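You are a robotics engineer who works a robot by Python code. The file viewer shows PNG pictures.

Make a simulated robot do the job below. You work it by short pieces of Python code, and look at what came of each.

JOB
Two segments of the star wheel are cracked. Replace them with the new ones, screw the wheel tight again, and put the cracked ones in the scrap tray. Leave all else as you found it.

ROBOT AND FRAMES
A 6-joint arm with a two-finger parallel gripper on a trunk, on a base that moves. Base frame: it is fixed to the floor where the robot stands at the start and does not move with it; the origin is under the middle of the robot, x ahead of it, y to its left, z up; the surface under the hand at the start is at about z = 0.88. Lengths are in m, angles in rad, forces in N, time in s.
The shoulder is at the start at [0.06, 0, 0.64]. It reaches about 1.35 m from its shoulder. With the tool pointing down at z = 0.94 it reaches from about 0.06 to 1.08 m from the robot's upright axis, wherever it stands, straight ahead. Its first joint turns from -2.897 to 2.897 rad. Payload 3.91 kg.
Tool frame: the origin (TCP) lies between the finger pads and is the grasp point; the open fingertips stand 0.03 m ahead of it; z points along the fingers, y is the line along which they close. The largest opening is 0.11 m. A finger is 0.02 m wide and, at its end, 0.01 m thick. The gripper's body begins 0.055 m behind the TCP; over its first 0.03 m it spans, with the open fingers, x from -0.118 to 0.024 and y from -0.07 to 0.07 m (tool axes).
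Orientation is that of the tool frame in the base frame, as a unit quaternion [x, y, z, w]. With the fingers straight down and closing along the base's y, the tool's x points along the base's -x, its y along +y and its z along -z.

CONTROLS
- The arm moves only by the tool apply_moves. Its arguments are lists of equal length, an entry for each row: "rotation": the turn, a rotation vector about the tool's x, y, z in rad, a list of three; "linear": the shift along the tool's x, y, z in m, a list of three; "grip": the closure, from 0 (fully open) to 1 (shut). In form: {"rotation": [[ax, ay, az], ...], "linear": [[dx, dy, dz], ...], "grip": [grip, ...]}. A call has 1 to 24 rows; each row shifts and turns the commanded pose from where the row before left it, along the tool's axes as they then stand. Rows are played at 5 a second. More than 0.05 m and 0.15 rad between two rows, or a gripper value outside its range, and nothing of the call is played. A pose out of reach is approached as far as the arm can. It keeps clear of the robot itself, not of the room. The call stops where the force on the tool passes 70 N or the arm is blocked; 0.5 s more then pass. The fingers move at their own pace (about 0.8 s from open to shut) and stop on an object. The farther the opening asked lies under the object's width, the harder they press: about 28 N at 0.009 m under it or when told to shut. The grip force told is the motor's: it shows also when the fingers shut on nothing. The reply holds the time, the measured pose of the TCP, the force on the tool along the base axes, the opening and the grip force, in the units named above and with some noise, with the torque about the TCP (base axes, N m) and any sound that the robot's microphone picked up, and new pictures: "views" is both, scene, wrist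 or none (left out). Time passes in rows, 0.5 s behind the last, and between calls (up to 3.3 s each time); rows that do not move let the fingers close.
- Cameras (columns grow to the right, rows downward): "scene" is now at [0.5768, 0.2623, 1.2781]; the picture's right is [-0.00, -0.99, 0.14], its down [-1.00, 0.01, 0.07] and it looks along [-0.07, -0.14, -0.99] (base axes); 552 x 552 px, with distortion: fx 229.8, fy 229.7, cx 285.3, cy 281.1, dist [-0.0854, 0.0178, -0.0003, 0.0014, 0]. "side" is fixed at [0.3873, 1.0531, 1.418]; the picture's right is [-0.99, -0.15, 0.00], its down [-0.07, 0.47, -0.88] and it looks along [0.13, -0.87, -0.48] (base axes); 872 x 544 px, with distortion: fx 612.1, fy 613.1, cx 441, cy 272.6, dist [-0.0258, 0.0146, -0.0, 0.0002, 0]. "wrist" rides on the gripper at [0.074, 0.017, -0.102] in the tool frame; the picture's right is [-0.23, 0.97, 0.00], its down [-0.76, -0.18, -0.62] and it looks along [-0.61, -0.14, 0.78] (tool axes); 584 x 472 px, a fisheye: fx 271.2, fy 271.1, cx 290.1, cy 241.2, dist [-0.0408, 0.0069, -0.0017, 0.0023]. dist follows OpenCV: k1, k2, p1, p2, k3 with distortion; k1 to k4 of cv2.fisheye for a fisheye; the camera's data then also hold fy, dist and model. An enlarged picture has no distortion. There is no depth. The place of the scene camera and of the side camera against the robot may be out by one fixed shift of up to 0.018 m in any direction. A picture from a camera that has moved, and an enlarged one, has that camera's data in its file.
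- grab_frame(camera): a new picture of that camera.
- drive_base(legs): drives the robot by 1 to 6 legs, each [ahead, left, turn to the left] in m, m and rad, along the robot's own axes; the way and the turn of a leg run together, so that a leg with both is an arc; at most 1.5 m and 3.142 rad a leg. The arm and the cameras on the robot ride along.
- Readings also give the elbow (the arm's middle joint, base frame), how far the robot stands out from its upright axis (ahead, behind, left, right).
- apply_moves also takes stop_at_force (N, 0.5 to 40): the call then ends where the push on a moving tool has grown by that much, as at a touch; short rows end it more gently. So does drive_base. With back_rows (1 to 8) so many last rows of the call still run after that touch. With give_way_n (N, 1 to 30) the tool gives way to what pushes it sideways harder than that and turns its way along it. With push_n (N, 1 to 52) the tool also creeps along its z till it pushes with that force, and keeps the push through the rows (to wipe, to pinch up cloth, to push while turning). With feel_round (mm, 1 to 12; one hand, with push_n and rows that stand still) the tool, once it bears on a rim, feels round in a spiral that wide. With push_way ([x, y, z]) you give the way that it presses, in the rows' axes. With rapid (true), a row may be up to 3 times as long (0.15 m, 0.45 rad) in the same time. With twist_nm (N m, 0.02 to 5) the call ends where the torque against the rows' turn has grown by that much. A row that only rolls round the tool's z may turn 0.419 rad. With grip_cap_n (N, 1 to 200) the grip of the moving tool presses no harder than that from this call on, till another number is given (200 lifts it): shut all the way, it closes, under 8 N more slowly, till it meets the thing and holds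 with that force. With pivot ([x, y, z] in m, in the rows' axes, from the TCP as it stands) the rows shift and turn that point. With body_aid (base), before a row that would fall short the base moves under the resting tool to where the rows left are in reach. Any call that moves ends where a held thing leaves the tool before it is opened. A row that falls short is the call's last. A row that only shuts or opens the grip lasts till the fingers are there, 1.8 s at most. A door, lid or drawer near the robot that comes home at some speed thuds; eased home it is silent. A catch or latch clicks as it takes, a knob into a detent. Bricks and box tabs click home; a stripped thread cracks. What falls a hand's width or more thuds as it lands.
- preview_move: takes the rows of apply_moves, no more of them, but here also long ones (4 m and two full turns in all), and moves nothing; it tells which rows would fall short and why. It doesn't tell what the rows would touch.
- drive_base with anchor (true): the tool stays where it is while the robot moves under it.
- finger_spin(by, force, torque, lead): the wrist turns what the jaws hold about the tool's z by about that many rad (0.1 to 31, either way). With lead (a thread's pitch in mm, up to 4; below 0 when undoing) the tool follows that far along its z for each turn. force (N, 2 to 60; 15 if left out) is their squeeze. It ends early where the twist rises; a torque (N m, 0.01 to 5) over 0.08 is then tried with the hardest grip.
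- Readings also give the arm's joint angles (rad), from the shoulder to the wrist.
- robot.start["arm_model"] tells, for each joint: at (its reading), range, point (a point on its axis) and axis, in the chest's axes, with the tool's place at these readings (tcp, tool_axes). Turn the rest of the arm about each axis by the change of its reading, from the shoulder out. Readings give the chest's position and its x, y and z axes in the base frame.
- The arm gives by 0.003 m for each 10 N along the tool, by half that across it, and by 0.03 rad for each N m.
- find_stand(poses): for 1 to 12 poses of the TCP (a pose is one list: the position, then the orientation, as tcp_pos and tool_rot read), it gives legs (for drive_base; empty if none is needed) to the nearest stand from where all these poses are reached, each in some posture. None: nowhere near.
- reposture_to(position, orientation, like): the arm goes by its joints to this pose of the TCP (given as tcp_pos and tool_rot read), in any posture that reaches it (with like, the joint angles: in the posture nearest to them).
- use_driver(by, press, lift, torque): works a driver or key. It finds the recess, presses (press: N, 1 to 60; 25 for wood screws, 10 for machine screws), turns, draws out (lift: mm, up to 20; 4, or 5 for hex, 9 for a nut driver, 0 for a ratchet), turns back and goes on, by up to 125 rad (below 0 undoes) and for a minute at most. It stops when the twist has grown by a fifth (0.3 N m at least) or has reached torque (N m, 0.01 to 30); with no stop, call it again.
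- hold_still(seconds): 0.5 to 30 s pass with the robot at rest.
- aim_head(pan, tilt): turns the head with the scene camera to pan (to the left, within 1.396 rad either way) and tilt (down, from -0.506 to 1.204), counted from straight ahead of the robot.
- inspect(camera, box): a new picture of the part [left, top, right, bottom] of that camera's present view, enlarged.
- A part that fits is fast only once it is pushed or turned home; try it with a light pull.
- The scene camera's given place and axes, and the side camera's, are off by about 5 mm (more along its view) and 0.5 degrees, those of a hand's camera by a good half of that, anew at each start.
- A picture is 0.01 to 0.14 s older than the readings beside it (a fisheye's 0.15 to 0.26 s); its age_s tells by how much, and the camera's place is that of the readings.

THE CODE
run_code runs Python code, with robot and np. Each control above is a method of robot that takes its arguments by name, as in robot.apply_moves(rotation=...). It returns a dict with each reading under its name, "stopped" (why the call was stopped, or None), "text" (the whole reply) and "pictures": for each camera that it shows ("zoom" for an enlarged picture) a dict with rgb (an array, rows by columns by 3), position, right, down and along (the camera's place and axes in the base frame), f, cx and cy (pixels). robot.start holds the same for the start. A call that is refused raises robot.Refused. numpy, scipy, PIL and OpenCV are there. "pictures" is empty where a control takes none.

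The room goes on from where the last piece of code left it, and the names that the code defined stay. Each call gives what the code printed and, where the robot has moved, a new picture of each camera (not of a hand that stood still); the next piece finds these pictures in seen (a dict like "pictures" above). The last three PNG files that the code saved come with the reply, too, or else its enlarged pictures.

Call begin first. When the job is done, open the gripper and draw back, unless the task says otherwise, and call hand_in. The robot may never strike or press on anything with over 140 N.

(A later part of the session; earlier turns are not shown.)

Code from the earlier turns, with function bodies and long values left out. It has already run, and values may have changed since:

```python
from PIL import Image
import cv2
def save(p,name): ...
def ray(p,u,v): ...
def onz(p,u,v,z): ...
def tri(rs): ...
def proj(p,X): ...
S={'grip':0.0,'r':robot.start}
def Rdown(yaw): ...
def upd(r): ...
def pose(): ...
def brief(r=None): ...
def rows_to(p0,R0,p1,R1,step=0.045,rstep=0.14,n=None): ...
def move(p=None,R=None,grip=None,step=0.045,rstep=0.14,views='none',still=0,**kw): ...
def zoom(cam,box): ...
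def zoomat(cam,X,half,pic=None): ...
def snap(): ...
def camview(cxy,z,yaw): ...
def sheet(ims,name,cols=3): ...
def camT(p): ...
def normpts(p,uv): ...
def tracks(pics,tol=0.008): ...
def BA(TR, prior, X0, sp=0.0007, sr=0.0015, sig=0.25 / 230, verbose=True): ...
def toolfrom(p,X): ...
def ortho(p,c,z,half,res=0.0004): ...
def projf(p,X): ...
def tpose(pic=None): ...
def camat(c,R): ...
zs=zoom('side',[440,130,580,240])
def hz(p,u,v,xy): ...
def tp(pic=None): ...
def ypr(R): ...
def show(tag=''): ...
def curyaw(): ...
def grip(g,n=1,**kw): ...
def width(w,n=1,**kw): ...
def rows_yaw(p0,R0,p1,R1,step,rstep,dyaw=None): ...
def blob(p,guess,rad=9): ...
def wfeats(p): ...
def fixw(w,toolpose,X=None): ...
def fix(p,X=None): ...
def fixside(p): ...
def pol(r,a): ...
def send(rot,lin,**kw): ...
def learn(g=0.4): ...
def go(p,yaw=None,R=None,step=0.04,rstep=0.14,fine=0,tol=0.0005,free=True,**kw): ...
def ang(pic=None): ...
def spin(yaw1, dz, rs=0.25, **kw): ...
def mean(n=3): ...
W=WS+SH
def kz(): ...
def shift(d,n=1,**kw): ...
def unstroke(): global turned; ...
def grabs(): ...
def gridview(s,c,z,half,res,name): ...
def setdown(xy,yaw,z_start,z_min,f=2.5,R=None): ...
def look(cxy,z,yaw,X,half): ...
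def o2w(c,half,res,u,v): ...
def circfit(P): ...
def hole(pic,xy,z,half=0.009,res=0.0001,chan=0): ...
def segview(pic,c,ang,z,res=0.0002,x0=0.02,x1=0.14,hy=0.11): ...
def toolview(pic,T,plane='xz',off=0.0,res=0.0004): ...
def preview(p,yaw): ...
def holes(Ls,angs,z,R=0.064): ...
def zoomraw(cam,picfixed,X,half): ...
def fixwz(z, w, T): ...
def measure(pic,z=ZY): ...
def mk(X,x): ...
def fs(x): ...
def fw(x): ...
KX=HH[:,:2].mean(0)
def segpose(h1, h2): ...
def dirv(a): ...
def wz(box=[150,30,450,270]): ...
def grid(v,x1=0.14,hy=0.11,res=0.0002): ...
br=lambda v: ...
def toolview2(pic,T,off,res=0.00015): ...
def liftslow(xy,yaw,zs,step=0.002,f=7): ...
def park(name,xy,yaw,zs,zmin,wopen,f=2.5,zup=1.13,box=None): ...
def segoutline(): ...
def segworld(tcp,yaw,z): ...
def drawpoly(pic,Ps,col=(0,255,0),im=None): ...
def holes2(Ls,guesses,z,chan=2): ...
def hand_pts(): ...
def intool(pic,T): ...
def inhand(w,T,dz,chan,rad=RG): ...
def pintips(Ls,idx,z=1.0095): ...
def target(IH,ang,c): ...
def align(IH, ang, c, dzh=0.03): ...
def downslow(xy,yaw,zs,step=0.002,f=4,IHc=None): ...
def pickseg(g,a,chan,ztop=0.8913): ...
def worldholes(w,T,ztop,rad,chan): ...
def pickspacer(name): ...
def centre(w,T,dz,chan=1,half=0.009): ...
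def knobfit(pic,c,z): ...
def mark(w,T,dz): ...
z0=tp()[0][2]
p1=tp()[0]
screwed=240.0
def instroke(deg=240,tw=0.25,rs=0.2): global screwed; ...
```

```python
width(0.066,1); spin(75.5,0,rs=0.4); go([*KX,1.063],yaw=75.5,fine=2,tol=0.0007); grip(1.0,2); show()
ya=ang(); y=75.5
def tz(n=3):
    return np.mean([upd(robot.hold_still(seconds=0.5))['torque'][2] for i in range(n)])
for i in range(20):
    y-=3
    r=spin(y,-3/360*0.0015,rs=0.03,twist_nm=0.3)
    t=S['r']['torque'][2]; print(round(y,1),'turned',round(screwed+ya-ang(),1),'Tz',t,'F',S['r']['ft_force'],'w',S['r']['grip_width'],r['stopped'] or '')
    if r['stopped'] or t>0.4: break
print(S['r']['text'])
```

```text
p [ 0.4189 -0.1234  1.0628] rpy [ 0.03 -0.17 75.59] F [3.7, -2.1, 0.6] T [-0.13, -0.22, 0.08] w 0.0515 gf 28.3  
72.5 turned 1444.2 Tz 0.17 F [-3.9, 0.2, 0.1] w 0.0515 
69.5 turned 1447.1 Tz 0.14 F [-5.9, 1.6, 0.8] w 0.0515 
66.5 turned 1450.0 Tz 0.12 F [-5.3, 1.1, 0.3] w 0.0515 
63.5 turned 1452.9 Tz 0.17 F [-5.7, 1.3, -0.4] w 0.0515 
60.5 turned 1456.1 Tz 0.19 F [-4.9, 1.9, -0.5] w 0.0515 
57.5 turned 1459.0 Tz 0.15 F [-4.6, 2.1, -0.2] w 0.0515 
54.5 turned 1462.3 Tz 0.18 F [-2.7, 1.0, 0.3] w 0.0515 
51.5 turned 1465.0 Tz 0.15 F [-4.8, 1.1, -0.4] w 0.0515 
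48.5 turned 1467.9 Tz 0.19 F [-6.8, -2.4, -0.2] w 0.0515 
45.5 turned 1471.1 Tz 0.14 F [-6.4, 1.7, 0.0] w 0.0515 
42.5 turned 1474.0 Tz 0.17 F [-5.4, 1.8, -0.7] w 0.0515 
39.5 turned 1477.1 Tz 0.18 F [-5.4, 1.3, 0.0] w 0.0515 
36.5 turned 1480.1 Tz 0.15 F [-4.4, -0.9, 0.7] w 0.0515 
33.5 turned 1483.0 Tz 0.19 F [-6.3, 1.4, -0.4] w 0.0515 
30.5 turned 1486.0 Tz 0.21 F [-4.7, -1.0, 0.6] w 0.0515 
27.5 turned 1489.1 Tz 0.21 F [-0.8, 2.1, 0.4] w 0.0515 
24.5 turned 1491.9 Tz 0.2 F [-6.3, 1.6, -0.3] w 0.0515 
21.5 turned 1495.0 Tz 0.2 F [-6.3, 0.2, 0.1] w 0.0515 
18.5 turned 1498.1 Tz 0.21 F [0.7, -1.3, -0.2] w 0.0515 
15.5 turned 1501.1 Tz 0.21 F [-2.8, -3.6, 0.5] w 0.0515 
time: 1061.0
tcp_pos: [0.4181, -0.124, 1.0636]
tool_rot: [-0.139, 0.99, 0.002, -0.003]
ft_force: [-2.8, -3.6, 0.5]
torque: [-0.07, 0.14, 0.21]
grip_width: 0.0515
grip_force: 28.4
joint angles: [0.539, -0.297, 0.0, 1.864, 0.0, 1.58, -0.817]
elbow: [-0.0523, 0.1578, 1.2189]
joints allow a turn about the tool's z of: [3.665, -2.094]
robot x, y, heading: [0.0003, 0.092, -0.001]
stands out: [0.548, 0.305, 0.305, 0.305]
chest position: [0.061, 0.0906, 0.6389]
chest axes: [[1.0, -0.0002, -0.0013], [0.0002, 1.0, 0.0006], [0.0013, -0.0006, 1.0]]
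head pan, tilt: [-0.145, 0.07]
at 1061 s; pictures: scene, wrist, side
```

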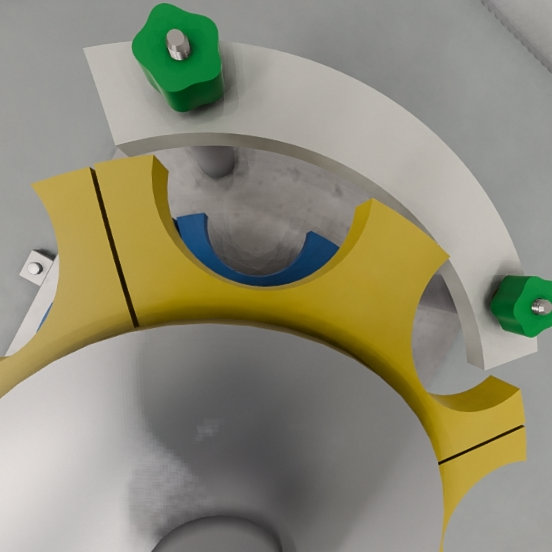

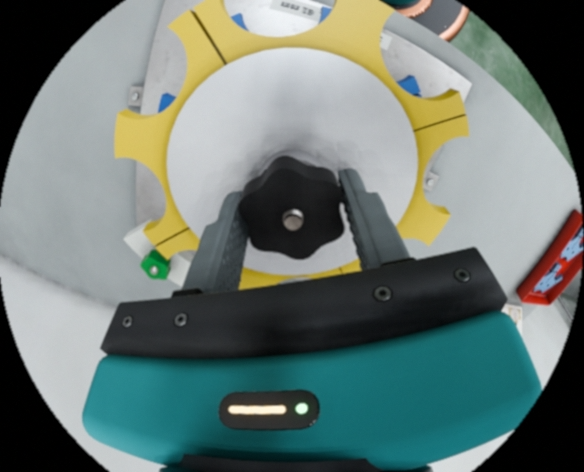

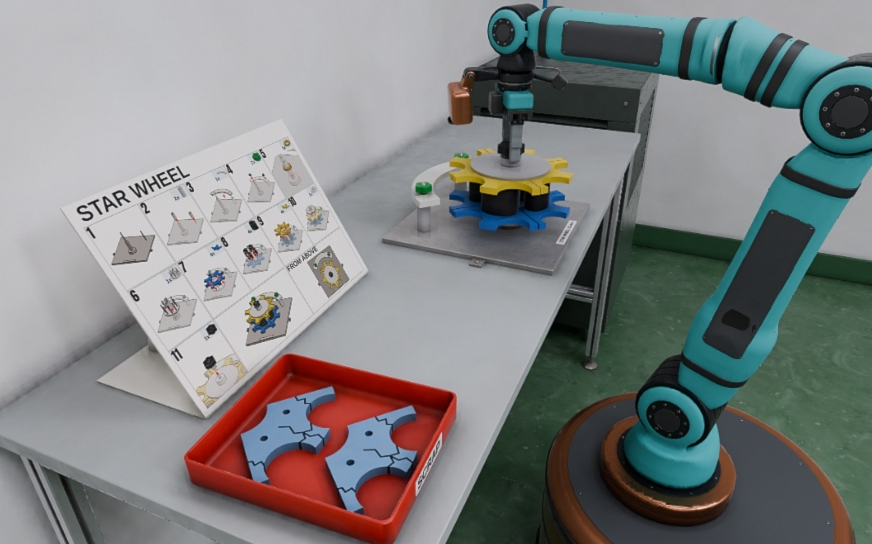

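```python
screwed=1501.1
width(0.07,1); go([*KX,1.10],yaw=15.5,step=0.015); go([*KX,1.15],yaw=15.5)
now=zoom('side',[440,130,580,240])
A_=cv2.cvtColor(zs['rgb'].astype(np.uint8),cv2.COLOR_RGB2GRAY).astype(np.float32); B_=cv2.cvtColor(now['rgb'].astype(np.uint8),cv2.COLOR_RGB2GRAY).astype(np.float32)
def reg(box):
    l,t,r_,b=box; M=np.eye(2,3,dtype=np.float32)
    cc,M=cv2.findTransformECC(A_[t:b,l:r_],B_[t:b,l:r_],M,cv2.MOTION_TRANSLATION,(3,100,1e-6),None,3); return round(cc,3),M[:,2]
mm=1000*np.linalg.norm(W-zs['position'])/zs['f']; print('mm per px',mm)
for n,b in [('knob top edge',(365,42,520,64)),('knob whole',(362,42,522,132)),('stud',(425,56,460,80)),('green',(150,105,240,140)),('disc',(300,225,560,256)),('yellow far',(265,85,345,115))]: print(n,reg(b))
sheet([zs['rgb'][20:260,220:660],now['rgb'][20:260,220:660]],'a.png',2)
```

```text
mm per px 0.40633250904764096
knob top edge (0.961, array([0.3793, 0.5214], dtype=float32))
knob whole (0.992, array([0.0262, 0.3753], dtype=float32))
stud (0.915, array([0.3219, 0.1483], dtype=float32))
green (0.954, array([ 0.1991, -0.2266], dtype=float32))
disc (0.96, array([-2.6048,  0.9094], dtype=float32))
yellow far (0.981, array([ 2.6097, -0.1389], dtype=float32))
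at 1064 s; pictures: scene, wrist, side, a.png
```

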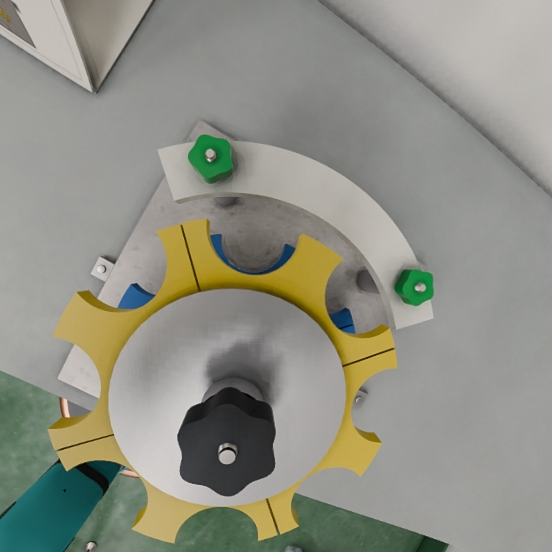

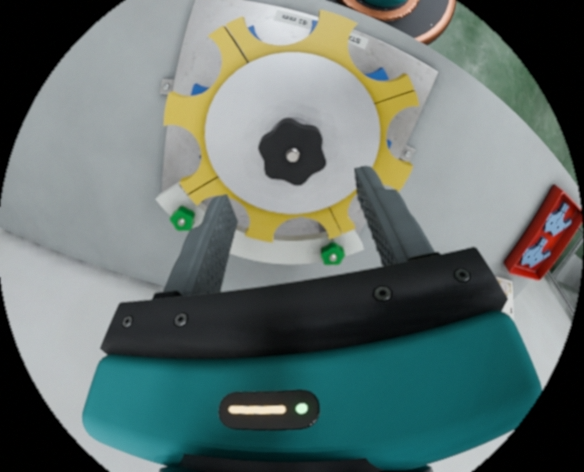

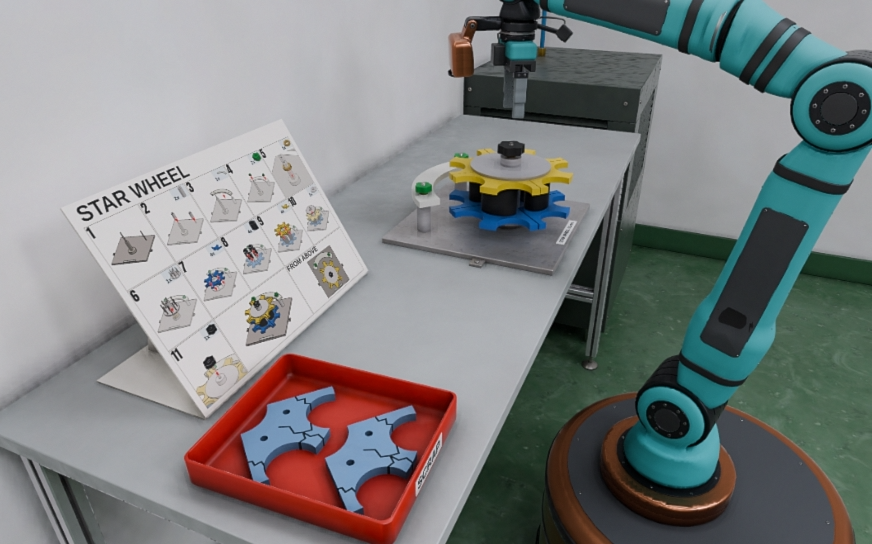

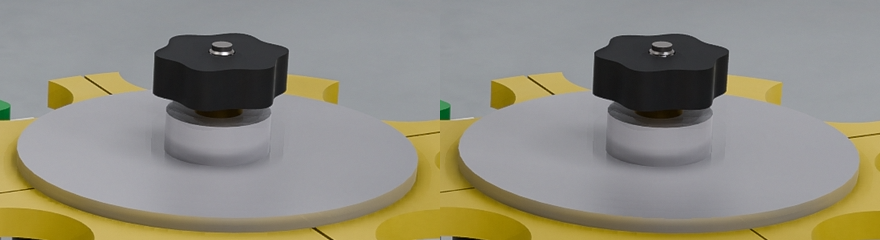

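```python
width(0.11,1)
go([0.36,0.06,1.17],yaw=0)
g=grabs(); a=zoomraw('scene',fix(g['scene']),[*KX,0.97],120)
go([0.45,0.28,1.24],yaw=0); show()
save(zoom('side',[400,125,600,270]),'a.png'); save(a,'b.png')
f=robot.grab_frame(camera='side')['pictures']['side']
Image.fromarray((f['rgb'].astype(float)*0.5+robot.start['pictures']['side']['rgb'].astype(float)*0.5).astype(np.uint8)).save('c.png')
```

```text
p [0.4512 0.2794 1.2394] rpy [-0.08  0.08 -0.15] F [-0.7, -0.1, 0.3] T [0.03, -0.01, 0.01] w 0.1092 gf 0.0
at 1069 s; pictures: scene, wrist, side, a.png, b.png, c.png
```

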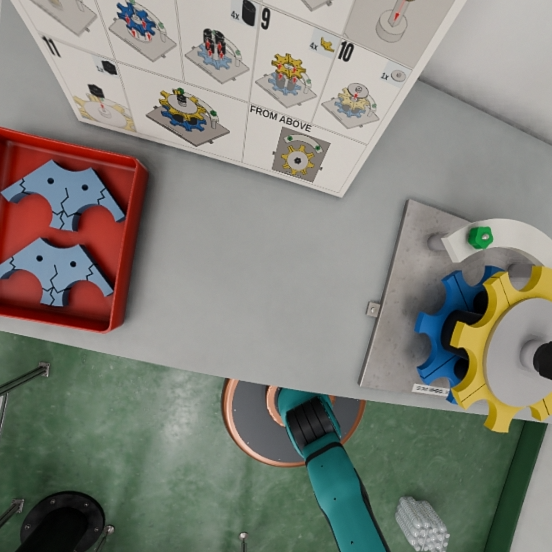

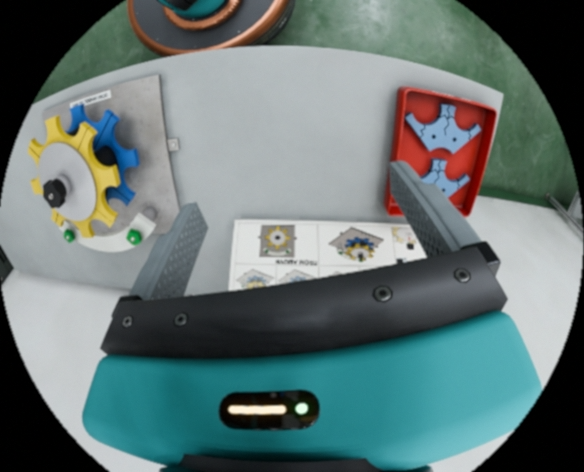

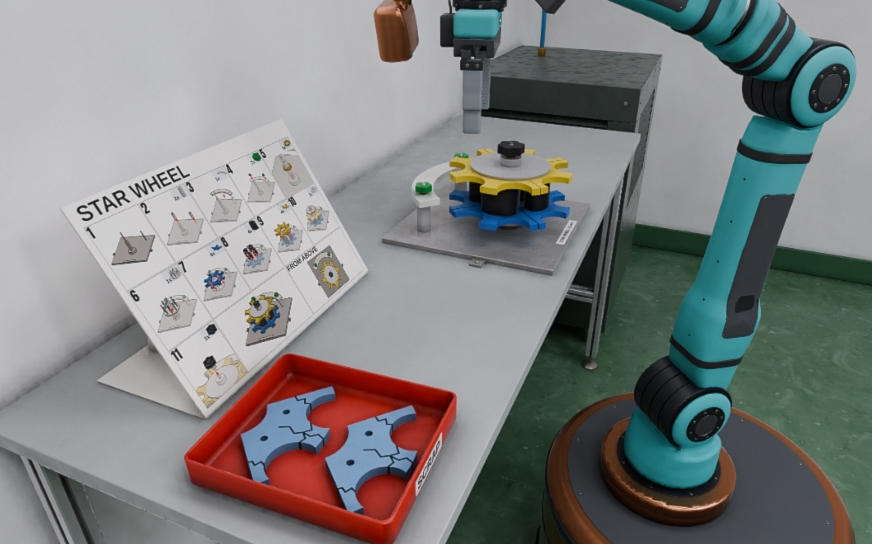

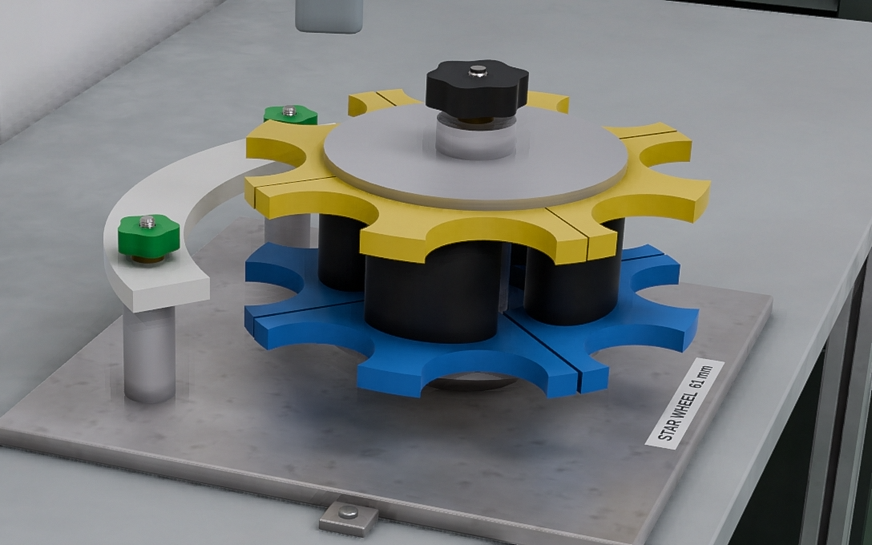

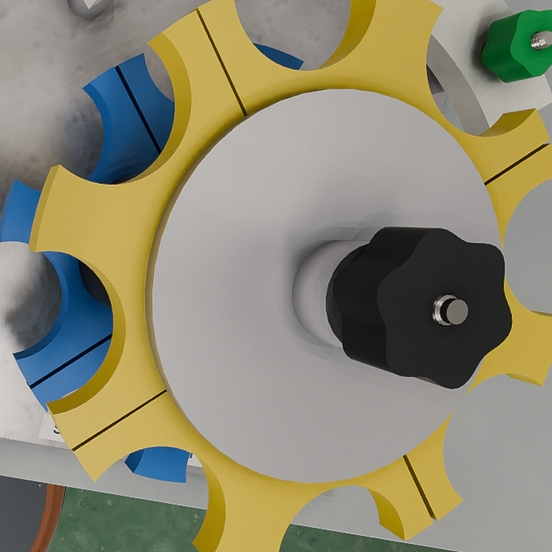

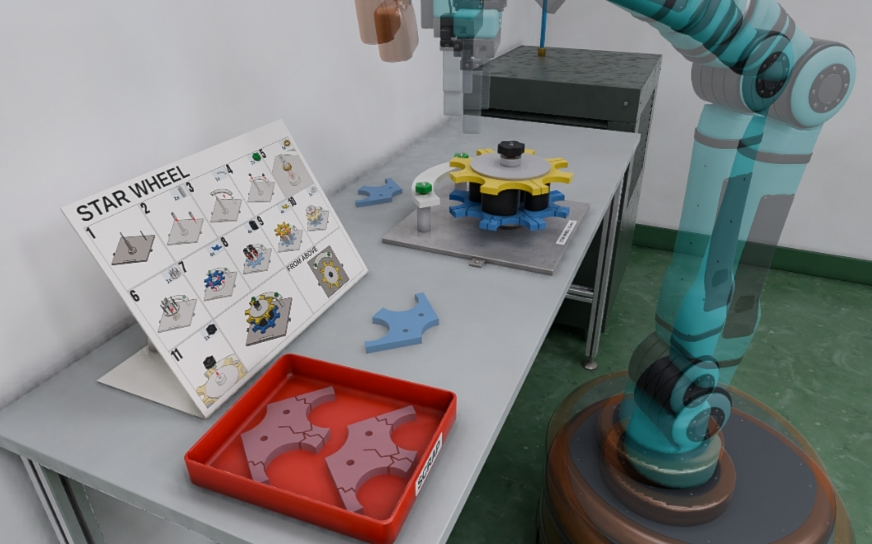

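Request:
hand_in()

```text
Handed in.
```

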